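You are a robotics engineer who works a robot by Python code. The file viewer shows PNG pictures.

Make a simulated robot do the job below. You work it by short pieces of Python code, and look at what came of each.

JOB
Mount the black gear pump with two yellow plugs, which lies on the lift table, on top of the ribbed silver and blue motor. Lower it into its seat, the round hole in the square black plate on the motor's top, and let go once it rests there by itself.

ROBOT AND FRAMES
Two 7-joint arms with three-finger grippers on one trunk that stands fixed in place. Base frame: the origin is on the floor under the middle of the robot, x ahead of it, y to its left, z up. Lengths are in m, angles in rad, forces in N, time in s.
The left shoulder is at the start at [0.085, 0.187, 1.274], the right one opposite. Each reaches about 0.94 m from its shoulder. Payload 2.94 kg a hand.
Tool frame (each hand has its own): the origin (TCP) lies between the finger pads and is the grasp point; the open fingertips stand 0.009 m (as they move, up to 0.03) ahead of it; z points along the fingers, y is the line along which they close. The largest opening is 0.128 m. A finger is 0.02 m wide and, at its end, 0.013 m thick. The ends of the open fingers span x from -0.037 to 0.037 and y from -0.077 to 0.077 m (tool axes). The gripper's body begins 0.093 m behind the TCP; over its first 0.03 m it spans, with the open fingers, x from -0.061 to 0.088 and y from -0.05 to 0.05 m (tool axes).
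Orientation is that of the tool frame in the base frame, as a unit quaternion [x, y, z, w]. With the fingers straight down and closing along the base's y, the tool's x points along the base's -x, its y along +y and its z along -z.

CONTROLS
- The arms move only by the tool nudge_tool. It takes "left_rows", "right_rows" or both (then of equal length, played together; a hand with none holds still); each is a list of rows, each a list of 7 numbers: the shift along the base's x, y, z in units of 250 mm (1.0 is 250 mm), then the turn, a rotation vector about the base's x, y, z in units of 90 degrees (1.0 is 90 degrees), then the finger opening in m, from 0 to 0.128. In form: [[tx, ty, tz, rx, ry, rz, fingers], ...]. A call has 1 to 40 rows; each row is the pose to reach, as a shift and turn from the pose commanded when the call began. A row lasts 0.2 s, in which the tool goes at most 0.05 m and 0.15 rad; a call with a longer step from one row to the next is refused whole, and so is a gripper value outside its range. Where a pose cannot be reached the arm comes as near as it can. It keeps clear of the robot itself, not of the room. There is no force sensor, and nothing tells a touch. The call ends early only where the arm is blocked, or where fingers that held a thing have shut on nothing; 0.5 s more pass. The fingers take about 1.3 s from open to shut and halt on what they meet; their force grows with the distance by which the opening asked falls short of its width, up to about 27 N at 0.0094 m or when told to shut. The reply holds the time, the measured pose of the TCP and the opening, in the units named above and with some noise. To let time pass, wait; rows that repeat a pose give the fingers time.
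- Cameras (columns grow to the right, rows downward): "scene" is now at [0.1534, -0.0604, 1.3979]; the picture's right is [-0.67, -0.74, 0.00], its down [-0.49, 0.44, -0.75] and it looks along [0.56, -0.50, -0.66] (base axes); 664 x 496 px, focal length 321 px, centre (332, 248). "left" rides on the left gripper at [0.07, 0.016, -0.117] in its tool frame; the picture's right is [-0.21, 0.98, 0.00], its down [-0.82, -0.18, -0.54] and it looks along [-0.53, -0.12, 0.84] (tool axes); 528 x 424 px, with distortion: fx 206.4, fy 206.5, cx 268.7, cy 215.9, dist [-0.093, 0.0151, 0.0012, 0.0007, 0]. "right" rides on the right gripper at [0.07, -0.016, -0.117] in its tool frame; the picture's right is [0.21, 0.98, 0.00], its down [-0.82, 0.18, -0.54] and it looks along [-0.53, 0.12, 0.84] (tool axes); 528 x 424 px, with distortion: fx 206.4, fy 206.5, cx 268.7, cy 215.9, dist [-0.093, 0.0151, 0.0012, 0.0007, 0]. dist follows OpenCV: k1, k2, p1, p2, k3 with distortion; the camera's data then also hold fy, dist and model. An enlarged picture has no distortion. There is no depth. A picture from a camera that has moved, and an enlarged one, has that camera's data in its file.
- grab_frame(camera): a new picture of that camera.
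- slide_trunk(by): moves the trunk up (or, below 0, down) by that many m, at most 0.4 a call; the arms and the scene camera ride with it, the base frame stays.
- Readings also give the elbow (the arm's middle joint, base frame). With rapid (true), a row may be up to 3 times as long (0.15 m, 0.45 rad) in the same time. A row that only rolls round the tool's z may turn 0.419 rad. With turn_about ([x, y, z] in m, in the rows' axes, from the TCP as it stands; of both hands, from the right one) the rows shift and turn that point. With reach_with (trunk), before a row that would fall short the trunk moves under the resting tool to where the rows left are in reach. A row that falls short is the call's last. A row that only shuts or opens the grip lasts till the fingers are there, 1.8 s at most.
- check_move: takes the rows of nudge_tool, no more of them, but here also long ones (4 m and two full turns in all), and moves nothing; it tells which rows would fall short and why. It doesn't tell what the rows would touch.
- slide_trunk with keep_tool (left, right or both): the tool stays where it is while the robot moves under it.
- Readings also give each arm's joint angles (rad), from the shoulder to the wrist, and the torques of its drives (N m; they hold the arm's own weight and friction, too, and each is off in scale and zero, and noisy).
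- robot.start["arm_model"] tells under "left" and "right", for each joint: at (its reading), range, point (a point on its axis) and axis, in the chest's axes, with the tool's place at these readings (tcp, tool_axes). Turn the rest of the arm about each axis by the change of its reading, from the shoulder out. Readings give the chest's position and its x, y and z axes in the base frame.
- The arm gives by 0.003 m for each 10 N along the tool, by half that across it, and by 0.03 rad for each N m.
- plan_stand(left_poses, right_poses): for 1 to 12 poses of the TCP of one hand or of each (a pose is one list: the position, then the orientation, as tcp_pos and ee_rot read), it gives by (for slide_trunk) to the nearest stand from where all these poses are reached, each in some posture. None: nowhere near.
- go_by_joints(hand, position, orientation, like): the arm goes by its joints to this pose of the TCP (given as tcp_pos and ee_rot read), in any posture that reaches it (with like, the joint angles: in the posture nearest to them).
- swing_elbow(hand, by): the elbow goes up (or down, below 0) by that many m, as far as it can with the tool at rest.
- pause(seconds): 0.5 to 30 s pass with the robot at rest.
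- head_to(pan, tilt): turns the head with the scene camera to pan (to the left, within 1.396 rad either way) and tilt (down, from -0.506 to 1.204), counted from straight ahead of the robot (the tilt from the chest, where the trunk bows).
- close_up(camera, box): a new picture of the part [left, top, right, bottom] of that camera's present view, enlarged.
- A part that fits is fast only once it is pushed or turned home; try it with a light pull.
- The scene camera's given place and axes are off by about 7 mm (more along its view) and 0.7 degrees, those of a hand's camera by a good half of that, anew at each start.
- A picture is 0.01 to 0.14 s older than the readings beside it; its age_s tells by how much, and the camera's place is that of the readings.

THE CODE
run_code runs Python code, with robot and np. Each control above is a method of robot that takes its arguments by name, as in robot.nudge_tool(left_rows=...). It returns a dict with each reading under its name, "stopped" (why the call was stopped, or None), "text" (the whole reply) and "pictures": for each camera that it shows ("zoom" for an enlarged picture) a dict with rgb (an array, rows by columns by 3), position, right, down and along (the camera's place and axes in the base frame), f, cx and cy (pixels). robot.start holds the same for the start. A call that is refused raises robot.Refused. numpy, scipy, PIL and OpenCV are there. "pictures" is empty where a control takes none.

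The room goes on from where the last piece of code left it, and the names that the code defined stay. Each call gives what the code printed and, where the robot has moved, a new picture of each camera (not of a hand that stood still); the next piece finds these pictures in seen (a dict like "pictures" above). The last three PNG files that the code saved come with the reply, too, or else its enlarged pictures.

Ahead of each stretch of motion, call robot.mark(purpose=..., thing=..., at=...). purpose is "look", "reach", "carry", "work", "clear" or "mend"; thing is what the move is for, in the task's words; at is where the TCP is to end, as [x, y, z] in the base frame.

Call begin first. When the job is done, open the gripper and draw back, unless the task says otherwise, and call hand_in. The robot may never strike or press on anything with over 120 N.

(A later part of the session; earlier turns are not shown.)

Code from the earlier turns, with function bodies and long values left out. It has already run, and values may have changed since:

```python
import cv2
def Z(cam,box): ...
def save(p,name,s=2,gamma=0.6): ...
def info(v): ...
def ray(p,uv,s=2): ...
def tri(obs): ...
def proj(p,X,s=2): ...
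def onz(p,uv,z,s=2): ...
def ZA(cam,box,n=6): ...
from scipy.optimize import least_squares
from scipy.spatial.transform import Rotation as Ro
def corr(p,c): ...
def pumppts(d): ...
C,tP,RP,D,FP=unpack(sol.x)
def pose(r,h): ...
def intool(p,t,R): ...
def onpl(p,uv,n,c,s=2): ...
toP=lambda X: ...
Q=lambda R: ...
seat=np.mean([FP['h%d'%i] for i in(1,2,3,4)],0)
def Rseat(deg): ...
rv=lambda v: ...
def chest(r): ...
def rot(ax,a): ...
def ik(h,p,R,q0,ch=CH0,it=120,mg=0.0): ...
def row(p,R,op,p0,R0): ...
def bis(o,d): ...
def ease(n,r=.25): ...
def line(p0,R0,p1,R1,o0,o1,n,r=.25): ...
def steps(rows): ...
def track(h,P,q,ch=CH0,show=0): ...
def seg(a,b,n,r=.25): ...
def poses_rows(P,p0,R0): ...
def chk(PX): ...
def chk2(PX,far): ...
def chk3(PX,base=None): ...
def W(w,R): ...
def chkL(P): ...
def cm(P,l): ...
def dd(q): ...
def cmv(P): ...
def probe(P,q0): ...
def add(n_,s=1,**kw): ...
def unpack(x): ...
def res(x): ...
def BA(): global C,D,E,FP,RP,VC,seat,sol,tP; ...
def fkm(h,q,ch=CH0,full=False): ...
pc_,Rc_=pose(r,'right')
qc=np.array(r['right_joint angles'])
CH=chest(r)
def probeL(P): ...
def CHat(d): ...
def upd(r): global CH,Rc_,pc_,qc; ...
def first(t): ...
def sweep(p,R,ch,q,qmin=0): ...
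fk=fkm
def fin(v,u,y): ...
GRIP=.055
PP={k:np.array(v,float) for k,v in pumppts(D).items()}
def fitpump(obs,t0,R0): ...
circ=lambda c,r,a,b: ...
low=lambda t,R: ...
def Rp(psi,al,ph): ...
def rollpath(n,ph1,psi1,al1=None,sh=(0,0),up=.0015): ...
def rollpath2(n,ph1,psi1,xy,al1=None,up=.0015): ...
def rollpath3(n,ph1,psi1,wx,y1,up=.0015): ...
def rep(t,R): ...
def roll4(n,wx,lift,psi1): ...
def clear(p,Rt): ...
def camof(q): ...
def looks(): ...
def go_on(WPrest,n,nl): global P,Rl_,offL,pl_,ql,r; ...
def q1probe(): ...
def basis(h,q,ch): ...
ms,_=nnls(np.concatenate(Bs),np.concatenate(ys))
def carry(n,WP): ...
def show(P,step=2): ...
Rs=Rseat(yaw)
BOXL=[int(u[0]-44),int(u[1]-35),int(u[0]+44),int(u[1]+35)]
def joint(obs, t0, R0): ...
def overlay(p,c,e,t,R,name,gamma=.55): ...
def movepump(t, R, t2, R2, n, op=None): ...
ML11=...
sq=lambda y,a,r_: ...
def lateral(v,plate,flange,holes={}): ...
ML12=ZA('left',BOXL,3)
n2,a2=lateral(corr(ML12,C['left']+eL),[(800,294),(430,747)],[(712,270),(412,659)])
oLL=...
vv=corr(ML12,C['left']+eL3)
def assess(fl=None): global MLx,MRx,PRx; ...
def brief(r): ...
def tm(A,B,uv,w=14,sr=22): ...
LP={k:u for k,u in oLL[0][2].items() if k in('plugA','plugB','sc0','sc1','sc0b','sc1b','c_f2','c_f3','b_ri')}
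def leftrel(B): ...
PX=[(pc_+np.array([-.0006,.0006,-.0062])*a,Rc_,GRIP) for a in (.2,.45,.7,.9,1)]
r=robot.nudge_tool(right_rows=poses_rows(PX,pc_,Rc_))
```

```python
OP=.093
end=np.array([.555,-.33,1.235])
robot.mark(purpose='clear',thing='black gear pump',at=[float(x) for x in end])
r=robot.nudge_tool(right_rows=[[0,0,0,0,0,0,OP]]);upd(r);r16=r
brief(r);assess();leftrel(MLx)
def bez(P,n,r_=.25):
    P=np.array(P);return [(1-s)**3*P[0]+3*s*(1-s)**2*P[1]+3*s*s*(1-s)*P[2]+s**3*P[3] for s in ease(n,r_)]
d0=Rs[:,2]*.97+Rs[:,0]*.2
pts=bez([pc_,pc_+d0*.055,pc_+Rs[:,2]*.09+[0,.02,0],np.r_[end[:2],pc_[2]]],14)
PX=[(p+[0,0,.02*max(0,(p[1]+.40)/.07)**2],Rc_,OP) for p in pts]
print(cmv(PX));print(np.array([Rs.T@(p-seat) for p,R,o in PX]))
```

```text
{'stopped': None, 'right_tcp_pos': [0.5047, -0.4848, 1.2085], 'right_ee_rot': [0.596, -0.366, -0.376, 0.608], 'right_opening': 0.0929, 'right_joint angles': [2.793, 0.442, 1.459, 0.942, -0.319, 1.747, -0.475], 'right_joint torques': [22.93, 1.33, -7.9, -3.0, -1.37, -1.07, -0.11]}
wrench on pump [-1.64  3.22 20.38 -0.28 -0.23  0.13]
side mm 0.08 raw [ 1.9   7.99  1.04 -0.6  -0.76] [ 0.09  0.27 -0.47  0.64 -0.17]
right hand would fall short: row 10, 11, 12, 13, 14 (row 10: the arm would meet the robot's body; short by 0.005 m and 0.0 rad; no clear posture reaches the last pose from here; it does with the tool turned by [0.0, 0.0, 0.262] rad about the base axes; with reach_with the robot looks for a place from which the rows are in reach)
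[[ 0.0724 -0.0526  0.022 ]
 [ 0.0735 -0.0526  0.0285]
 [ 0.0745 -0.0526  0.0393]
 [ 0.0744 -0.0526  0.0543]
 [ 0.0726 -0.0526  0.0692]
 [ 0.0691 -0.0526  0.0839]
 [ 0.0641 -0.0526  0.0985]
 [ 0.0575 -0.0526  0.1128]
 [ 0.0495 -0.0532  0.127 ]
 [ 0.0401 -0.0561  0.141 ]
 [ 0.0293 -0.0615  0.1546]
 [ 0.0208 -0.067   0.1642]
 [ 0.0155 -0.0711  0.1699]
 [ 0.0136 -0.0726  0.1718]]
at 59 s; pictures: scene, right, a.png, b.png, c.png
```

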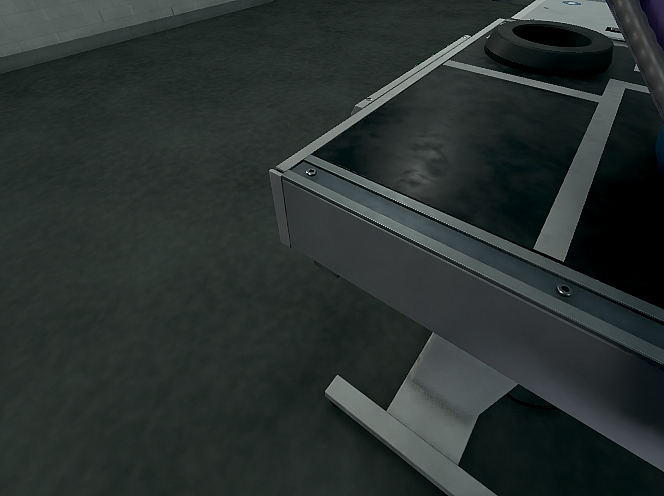

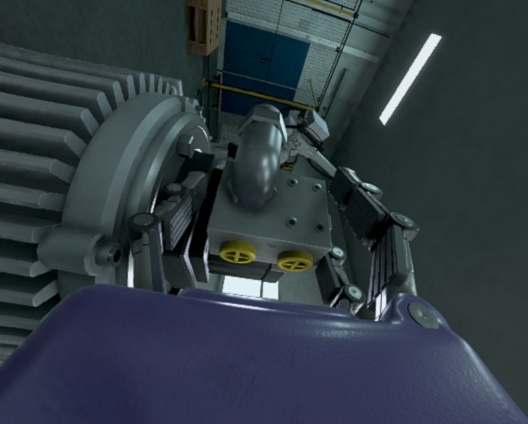

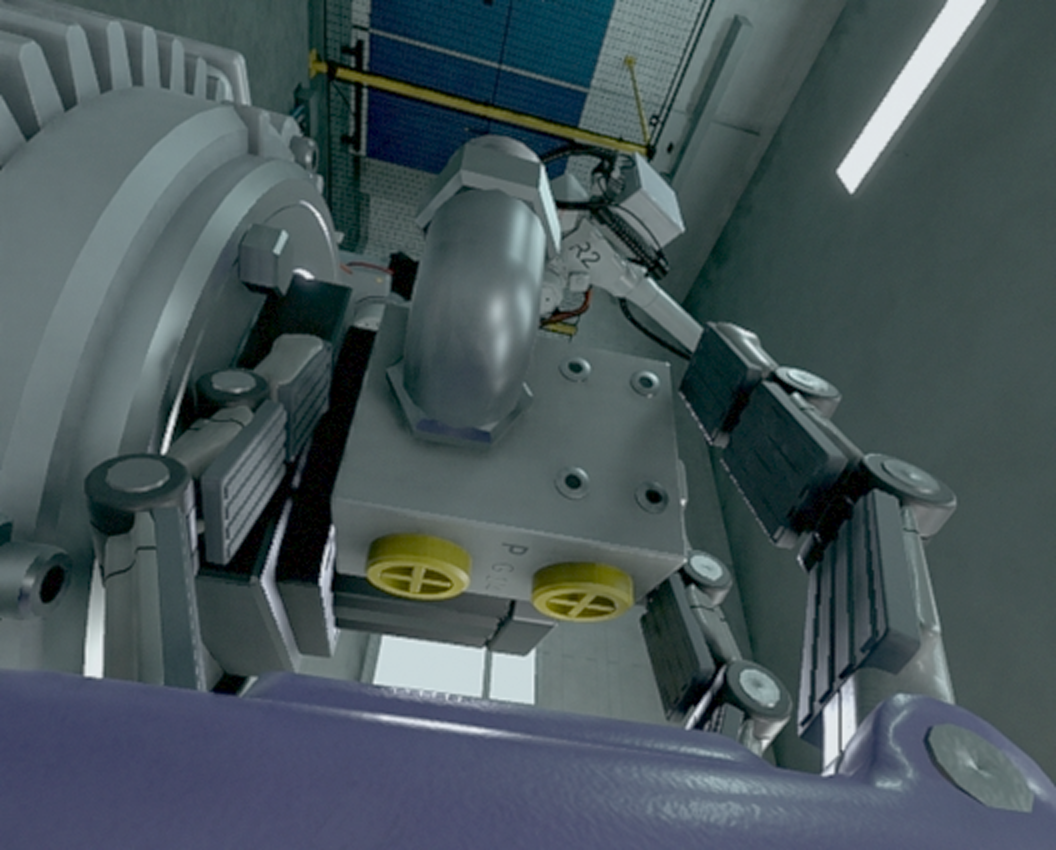

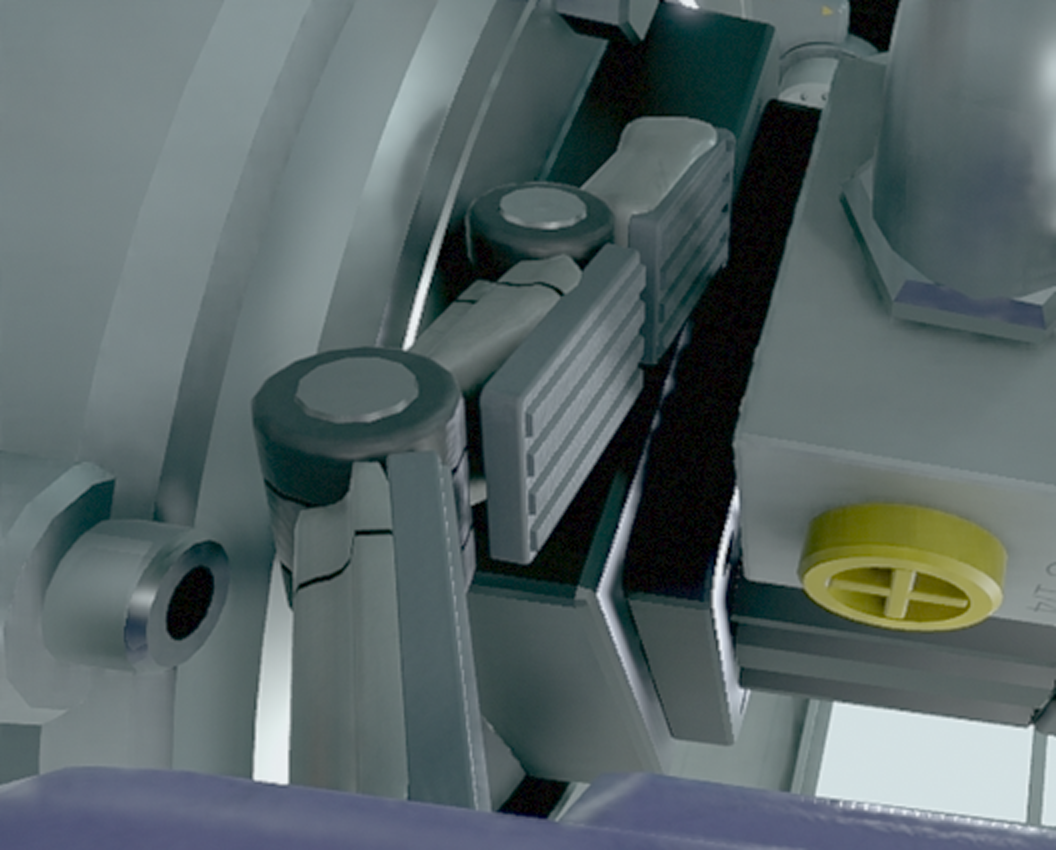

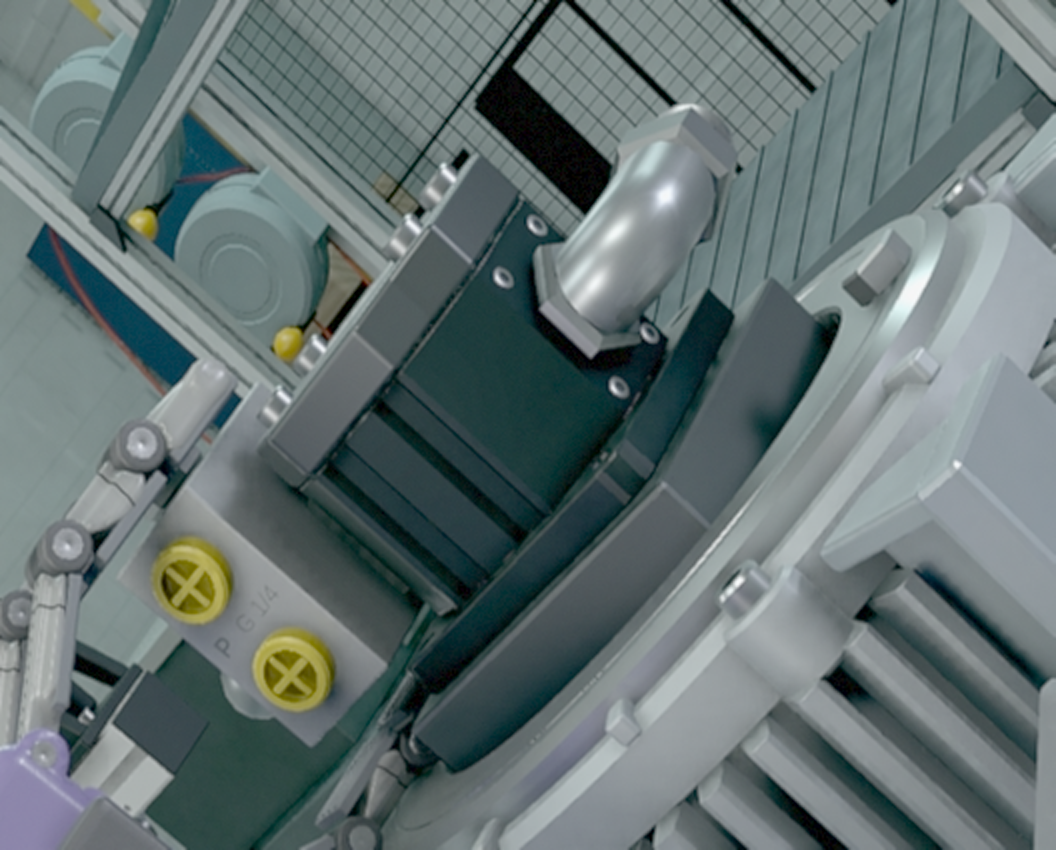

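```python
ok=None
for endP,yw in (([.05,.175],15),([.05,.16],12),([.05,.16],20),([.055,.145],10),([.06,.13],8)):
  for n in (12,15):
    c=Rs.T@(pc_-seat)
    pts=bez([[c[0],c[2]],[c[0]+.012,c[2]+.04],[c[0]+.006,.11],endP],n);ss=ease(n,.25)
    PX=[(seat+Rs@[p[0],c[1]-.0045*min(1,s/.06)-.008*max(0,(s-.65)/.35),p[1]],rv([0,0,yw*s**2])@Rc_,OP+.012*max(0,(s-.65)/.35)) for p,s in zip(pts,ss)]
    t=cmv(PX);print(endP,yw,n,t[:100])
    if t.startswith('every'): ok=PX;break
  if ok:break
if ok:
    robot.mark(purpose='clear',thing='black gear pump',at=[float(x) for x in ok[-1][0]])
    r=robot.nudge_tool(right_rows=poses_rows(ok,pc_,Rc_));upd(r);print(r['text'])
    assess();leftrel(MLx)
```

```text
[0.05, 0.175] 15 12 every row is in reach
time: 60.6
left_tcp_pos: [0.5647, 0.1321, 1.2294]
left_ee_rot: [0.257, -0.611, 0.67, 0.334]
left_opening: 0.1278
left_joint angles: [2.061, 1.41, -0.23, 1.555, -0.41, 1.121, -1.25]
left_joint torques: [15.98, 7.77, 5.78, -1.45, 0.91, -1.48, -0.13]
left_elbow: [0.4126, 0.4671, 0.9239]
right_tcp_pos: [0.5316, -0.4636, 1.215]
right_ee_rot: [0.599, -0.36, -0.372, 0.611]
right_opening: 0.0929
right_joint angles: [2.782, 0.443, 1.466, 0.833, -0.316, 1.838, -0.501]
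right_joint torques: [24.58, 1.38, -7.66, -2.05, -1.56, -0.95, -0.14]
right_elbow: [0.5092, -0.1673, 1.0502]
right joints allow a turn about the tool's z of: [0.0, -1.047]
trunk travel left (down, up): [-0.097, 0.45]
chest position: [0.1294, -0.0002, 0.8884]
chest axes: [[0.7035, -0.0002, -0.7107], [0.0, 1.0, -0.0003], [0.7107, 0.0002, 0.7035]]
head pan, tilt: [-0.15, 0.85]
stopped in row 6 (right hand): the arm was blocked (arm near the robot's body); the commanded pose is now the measured one
wrench on pump [-0.72  1.7  19.37 -0.   -0.42  0.09]
side mm 0.12 raw [ 1.9   7.99  1.04 -0.6  -0.76] [ 0.12 -0.47  0.87 -0.16 -0.81]
at 61 s; pictures: scene, right, a.png, b.png, c.png
```

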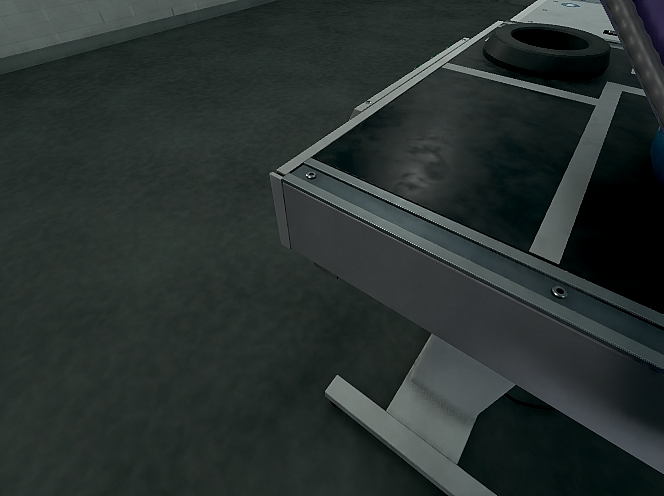

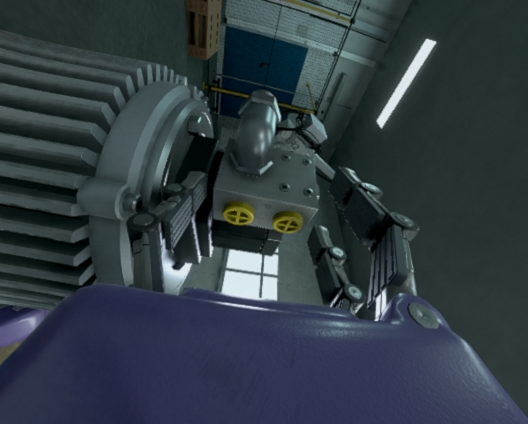

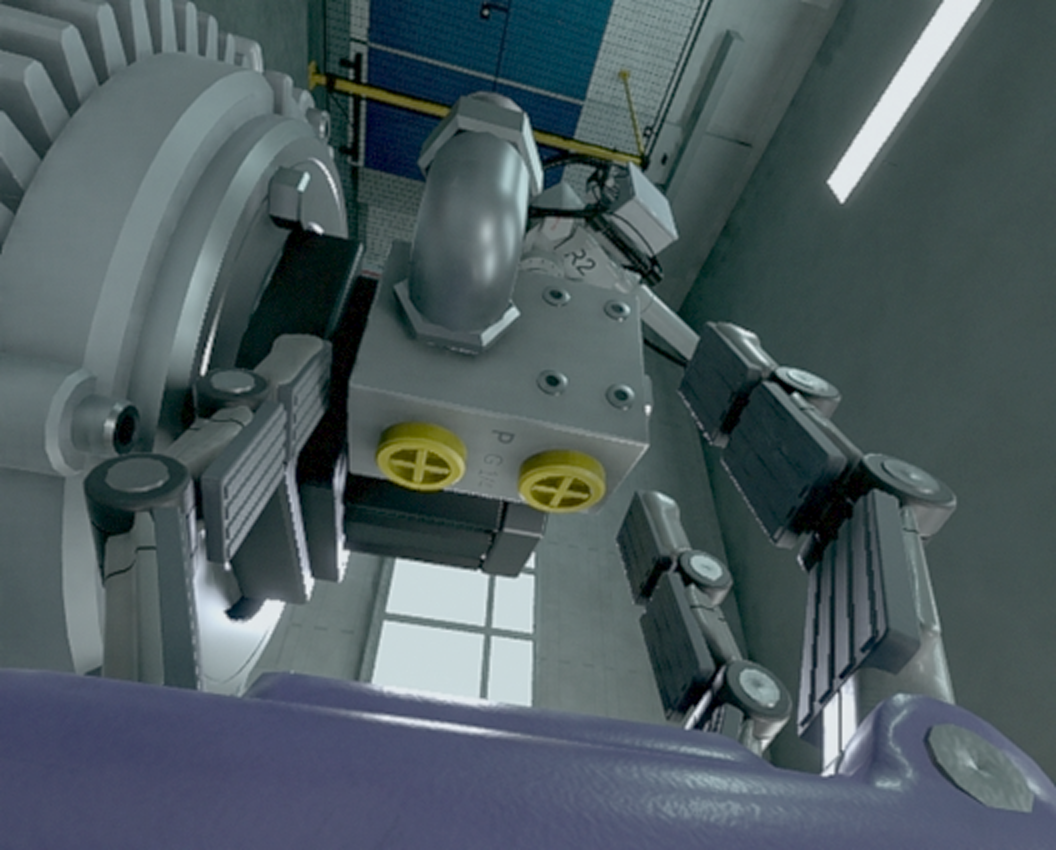

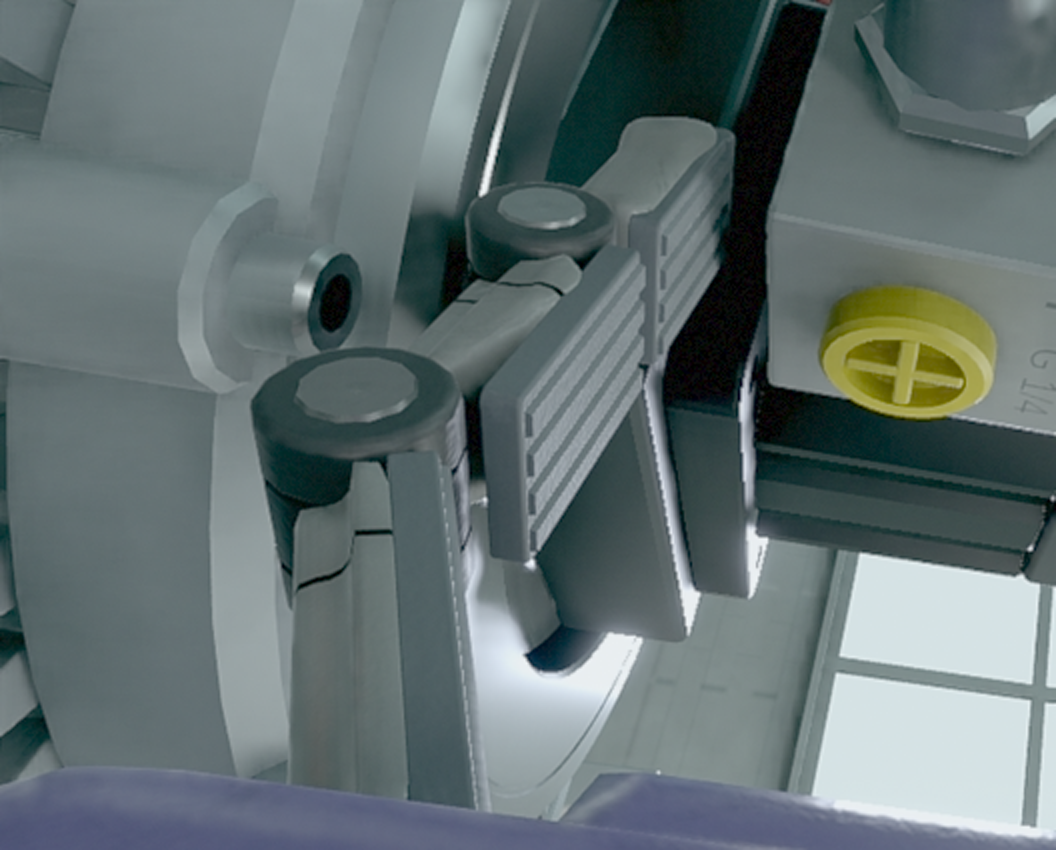

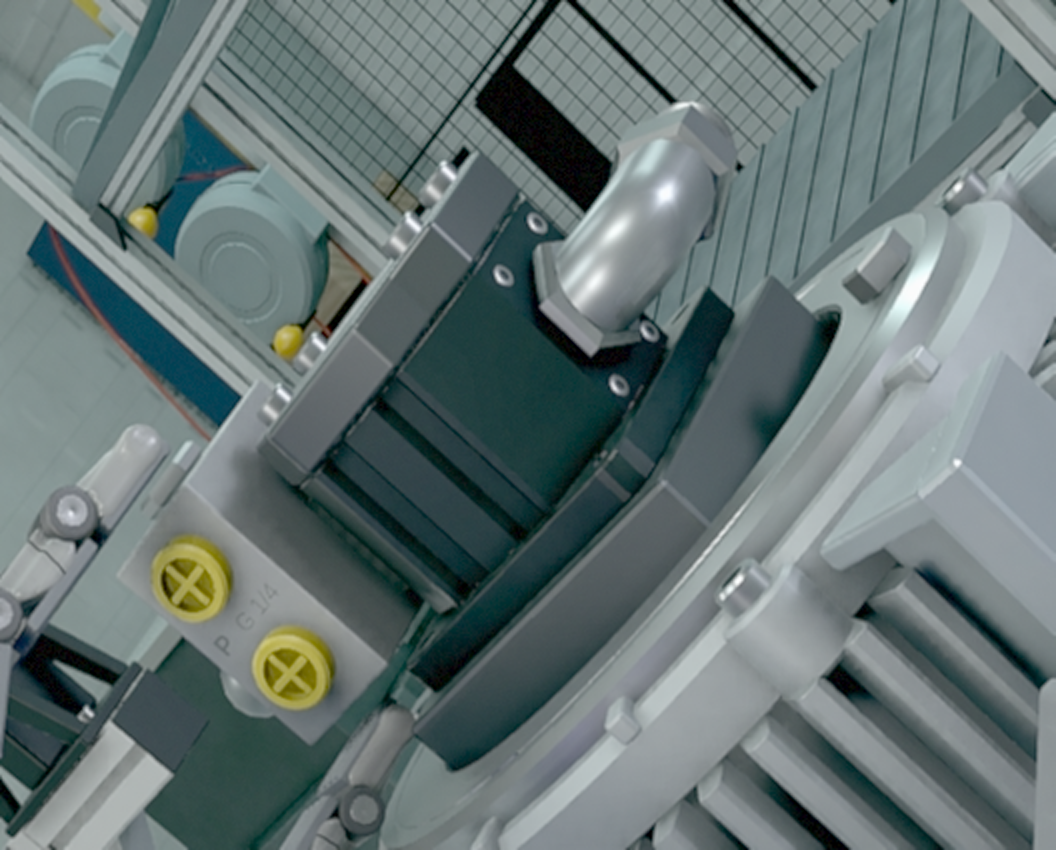

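```python
c=Rs.T@(pc_-seat);print(c);off=fk('right',qc,CH)[0]-pc_
n=11;pts=bez([[c[0],c[2]],[c[0]+.002,c[2]+.04],[c[0]-.003,.135],[.06,.185]],n,.2);ss=ease(n,.2)
PX=[(seat+Rs@[p[0],c[1]-.012*max(0,(s-.5)/.5),p[1]],rv([0,0,24*(1-(1-s)**1.5)])@Rc_,OP+.015*max(0,(s-.55)/.45)) for p,s in zip(pts,ss)]
show(PX);t=cmv(PX);print(t)
if t.startswith('every'):
    robot.mark(purpose='clear',thing='black gear pump',at=[float(x) for x in PX[-1][0]])
    r=robot.nudge_tool(right_rows=poses_rows(PX,pc_,Rc_));upd(r);brief(r);print(Rs.T@(pc_-seat))
    assess();leftrel(MLx)
```

```text
[ 0.0795 -0.0591  0.0533]
0 [ 0.534 -0.461  1.215] 0.0 [ 2.783  0.428  1.469  0.846 -0.314  1.825 -0.5  ] 0.0 [ 29.4 -13.7  -6.2] 0.12 0.149
2 [ 0.548 -0.443  1.215] 0.0 [ 2.795  0.335  1.488  0.913 -0.29   1.749 -0.492] 0.0 [ 30.2 -14.4  -6.4] 0.142 0.177
4 [ 0.565 -0.42   1.215] 0.0 [ 2.81   0.239  1.507  0.971 -0.265  1.682 -0.489] 0.0 [ 30.9 -15.   -6.5] 0.163 0.206
6 [ 0.58  -0.394  1.219] 0.0 [ 2.829  0.166  1.521  0.987 -0.248  1.652 -0.499] 0.0 [ 31.5 -15.1  -6.5] 0.178 0.219
8 [ 0.593 -0.364  1.225] 0.012 [ 2.845  0.118  1.53   0.96  -0.237  1.666 -0.518] 0.0 [ 32.1 -14.9  -6.5] 0.187 0.227
10 [ 0.599 -0.349  1.227] 0.015 [ 2.849  0.109  1.531  0.926 -0.235  1.695 -0.529] 0.0 [ 32.5 -14.5  -6.4] 0.189 0.228
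every row is in reach
{'stopped': None, 'right_tcp_pos': [0.5985, -0.3486, 1.2244], 'right_ee_rot': [0.66, -0.229, -0.239, 0.675], 'right_opening': 0.1077, 'right_joint angles': [2.798, 0.12, 1.405, 0.92, -0.134, 1.689, -0.592], 'right_joint torques': [25.46, 3.89, -7.78, -1.11, -1.36, -1.04, -0.02]}
[ 0.0591 -0.0685  0.1848]
wrench on pump [-2.25 -0.42 19.48  1.3  -1.67  0.16]
side mm 0.15 raw [ 1.9   7.99  1.04 -0.6  -0.76] [ 0.15 -0.17  0.6   0.01 -0.81]
at 63 s; pictures: scene, right, a.png, b.png, c.png
```

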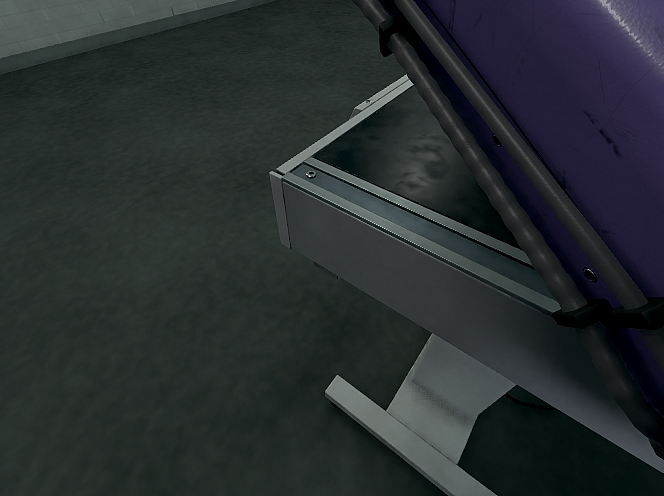

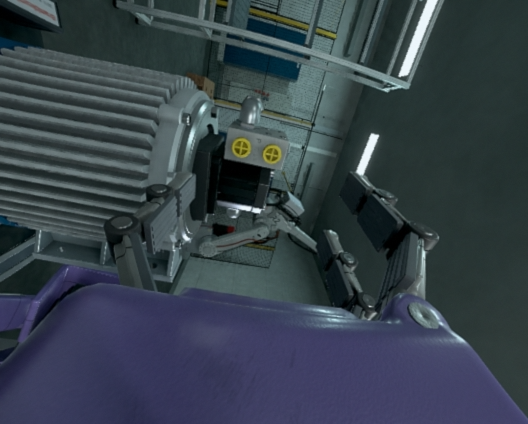

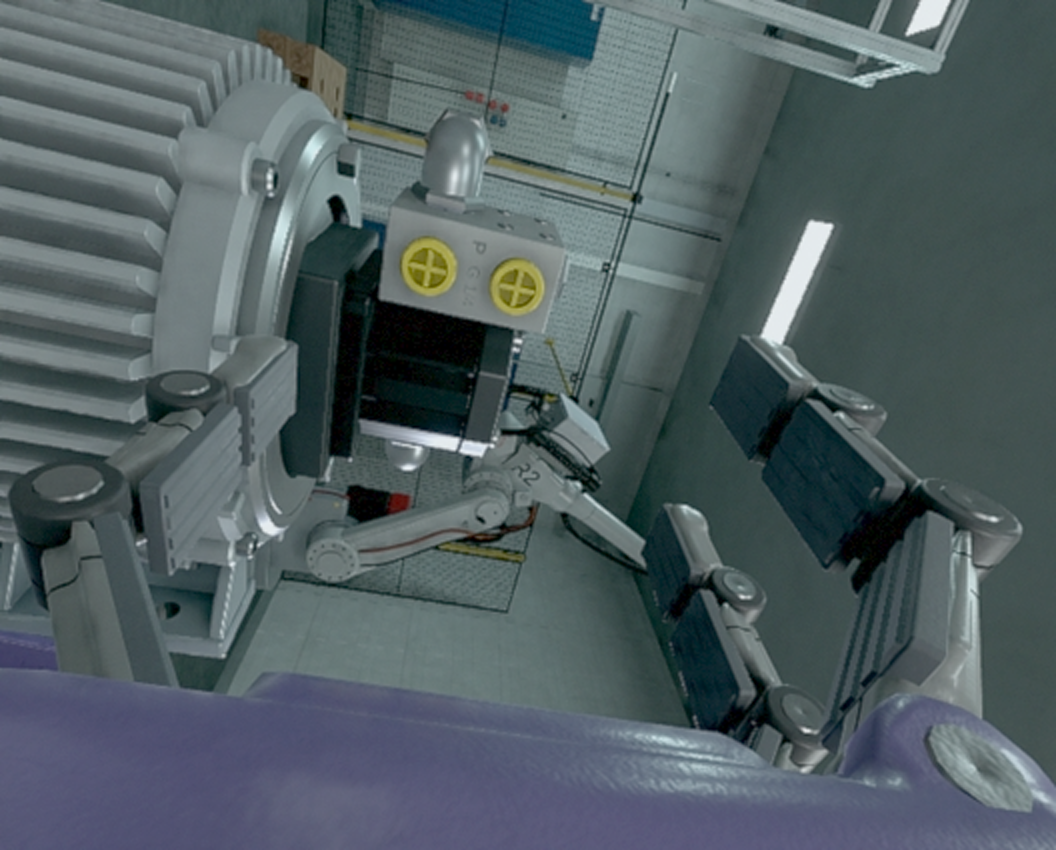

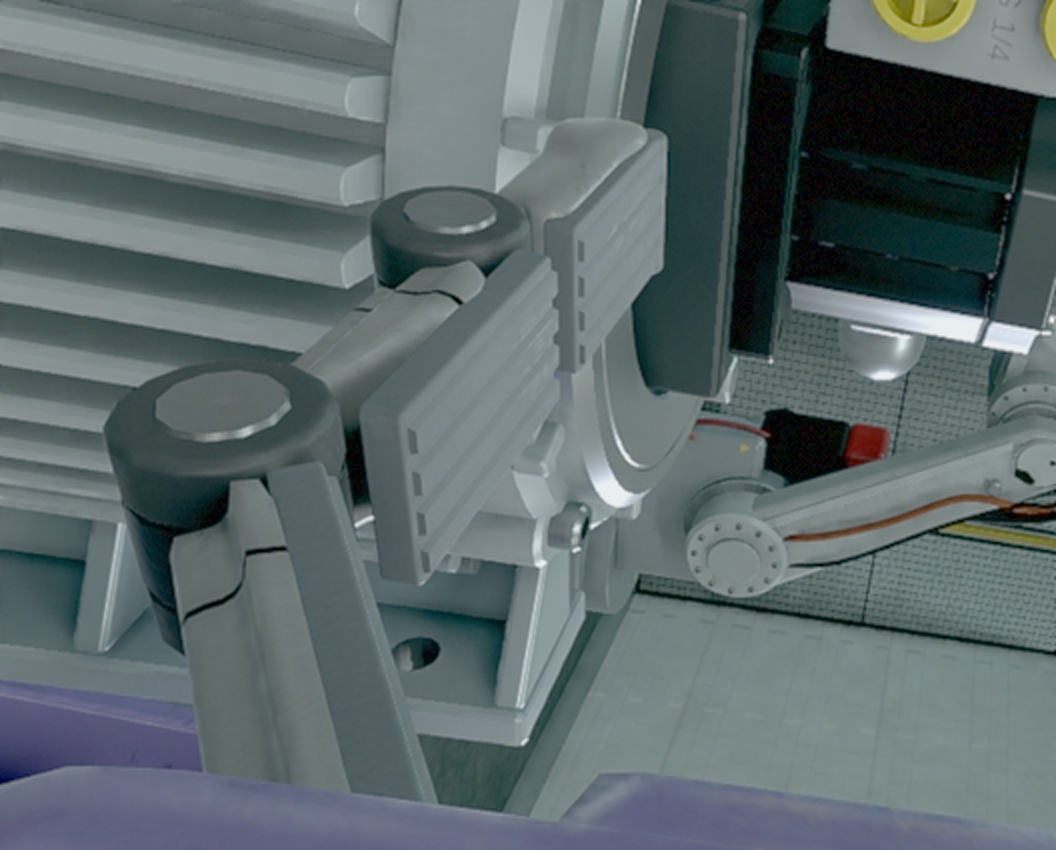

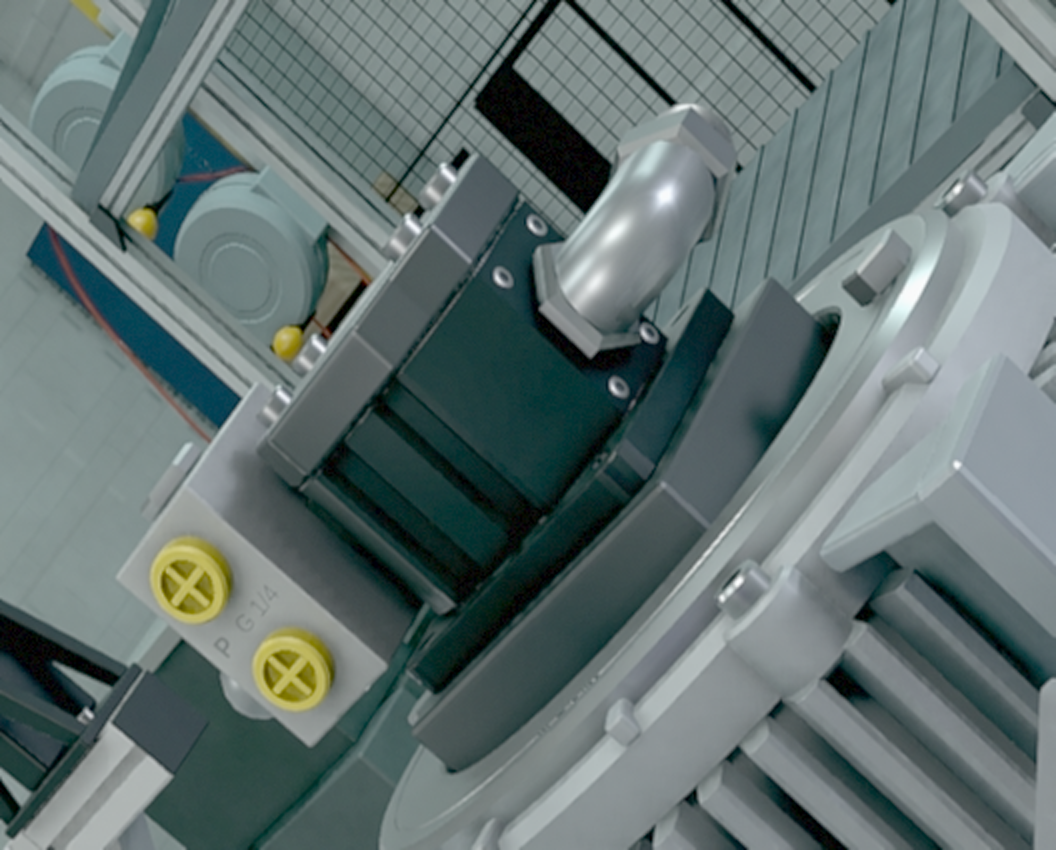

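```python
a_=ZA('right',[165,95,330,228],3);save(a_,'a.png',gamma=.45)
b_=ZA('left',[220,70,460,330],1);save(b_,'b.png',gamma=.6)
print(proj(corr(b_,C['left']),[.835,-.45,.835]))
```

```text
[[419.0039 599.7244]]
at 63 s; pictures: a.png, b.png
```

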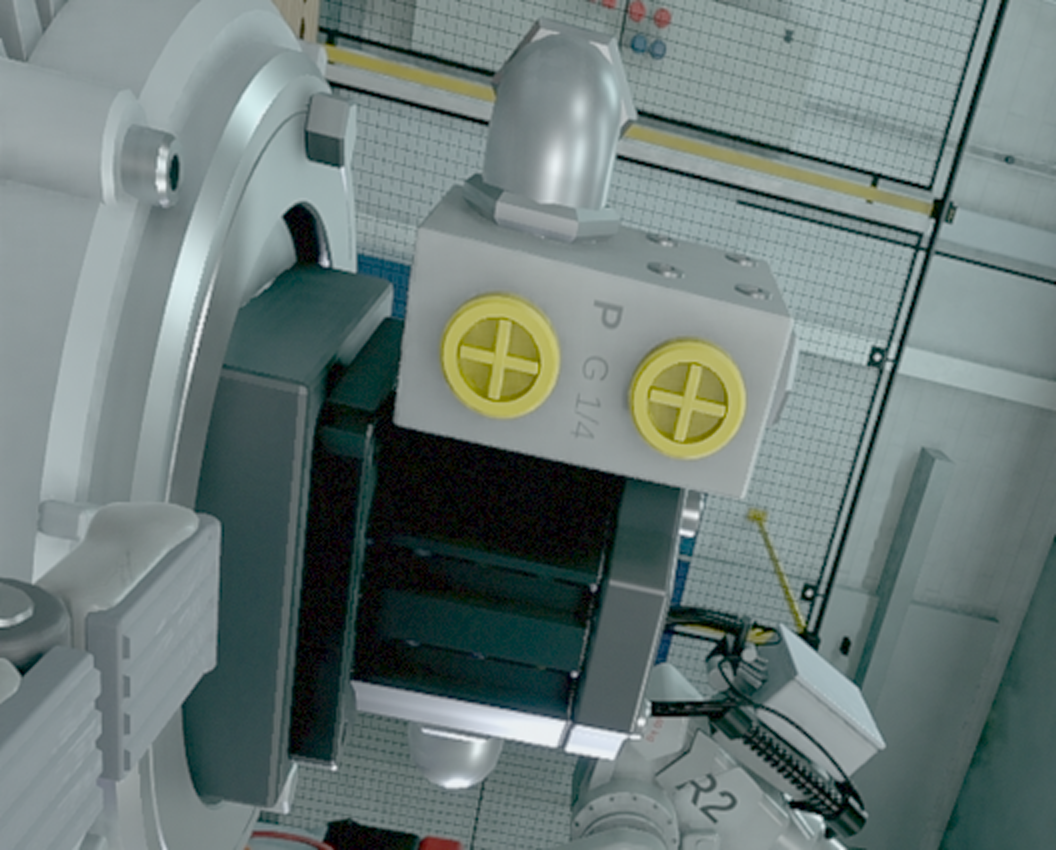

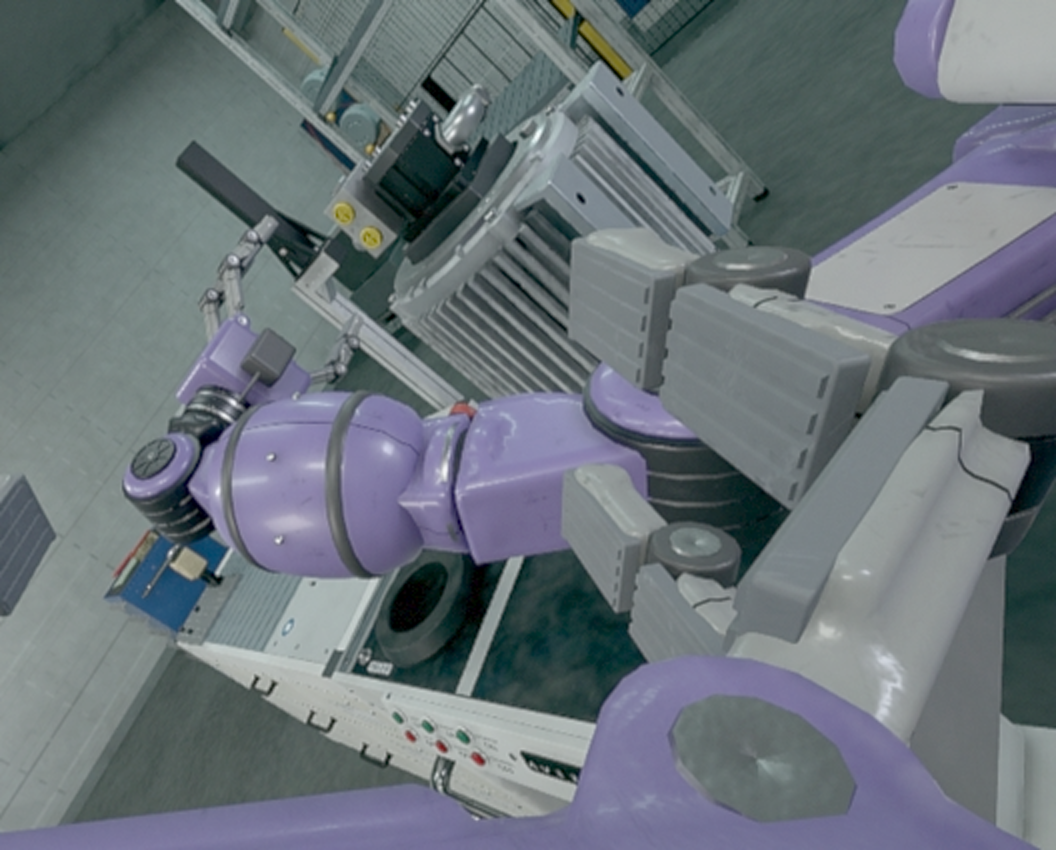

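Request:
hand_in()

```text
Handed in.
```

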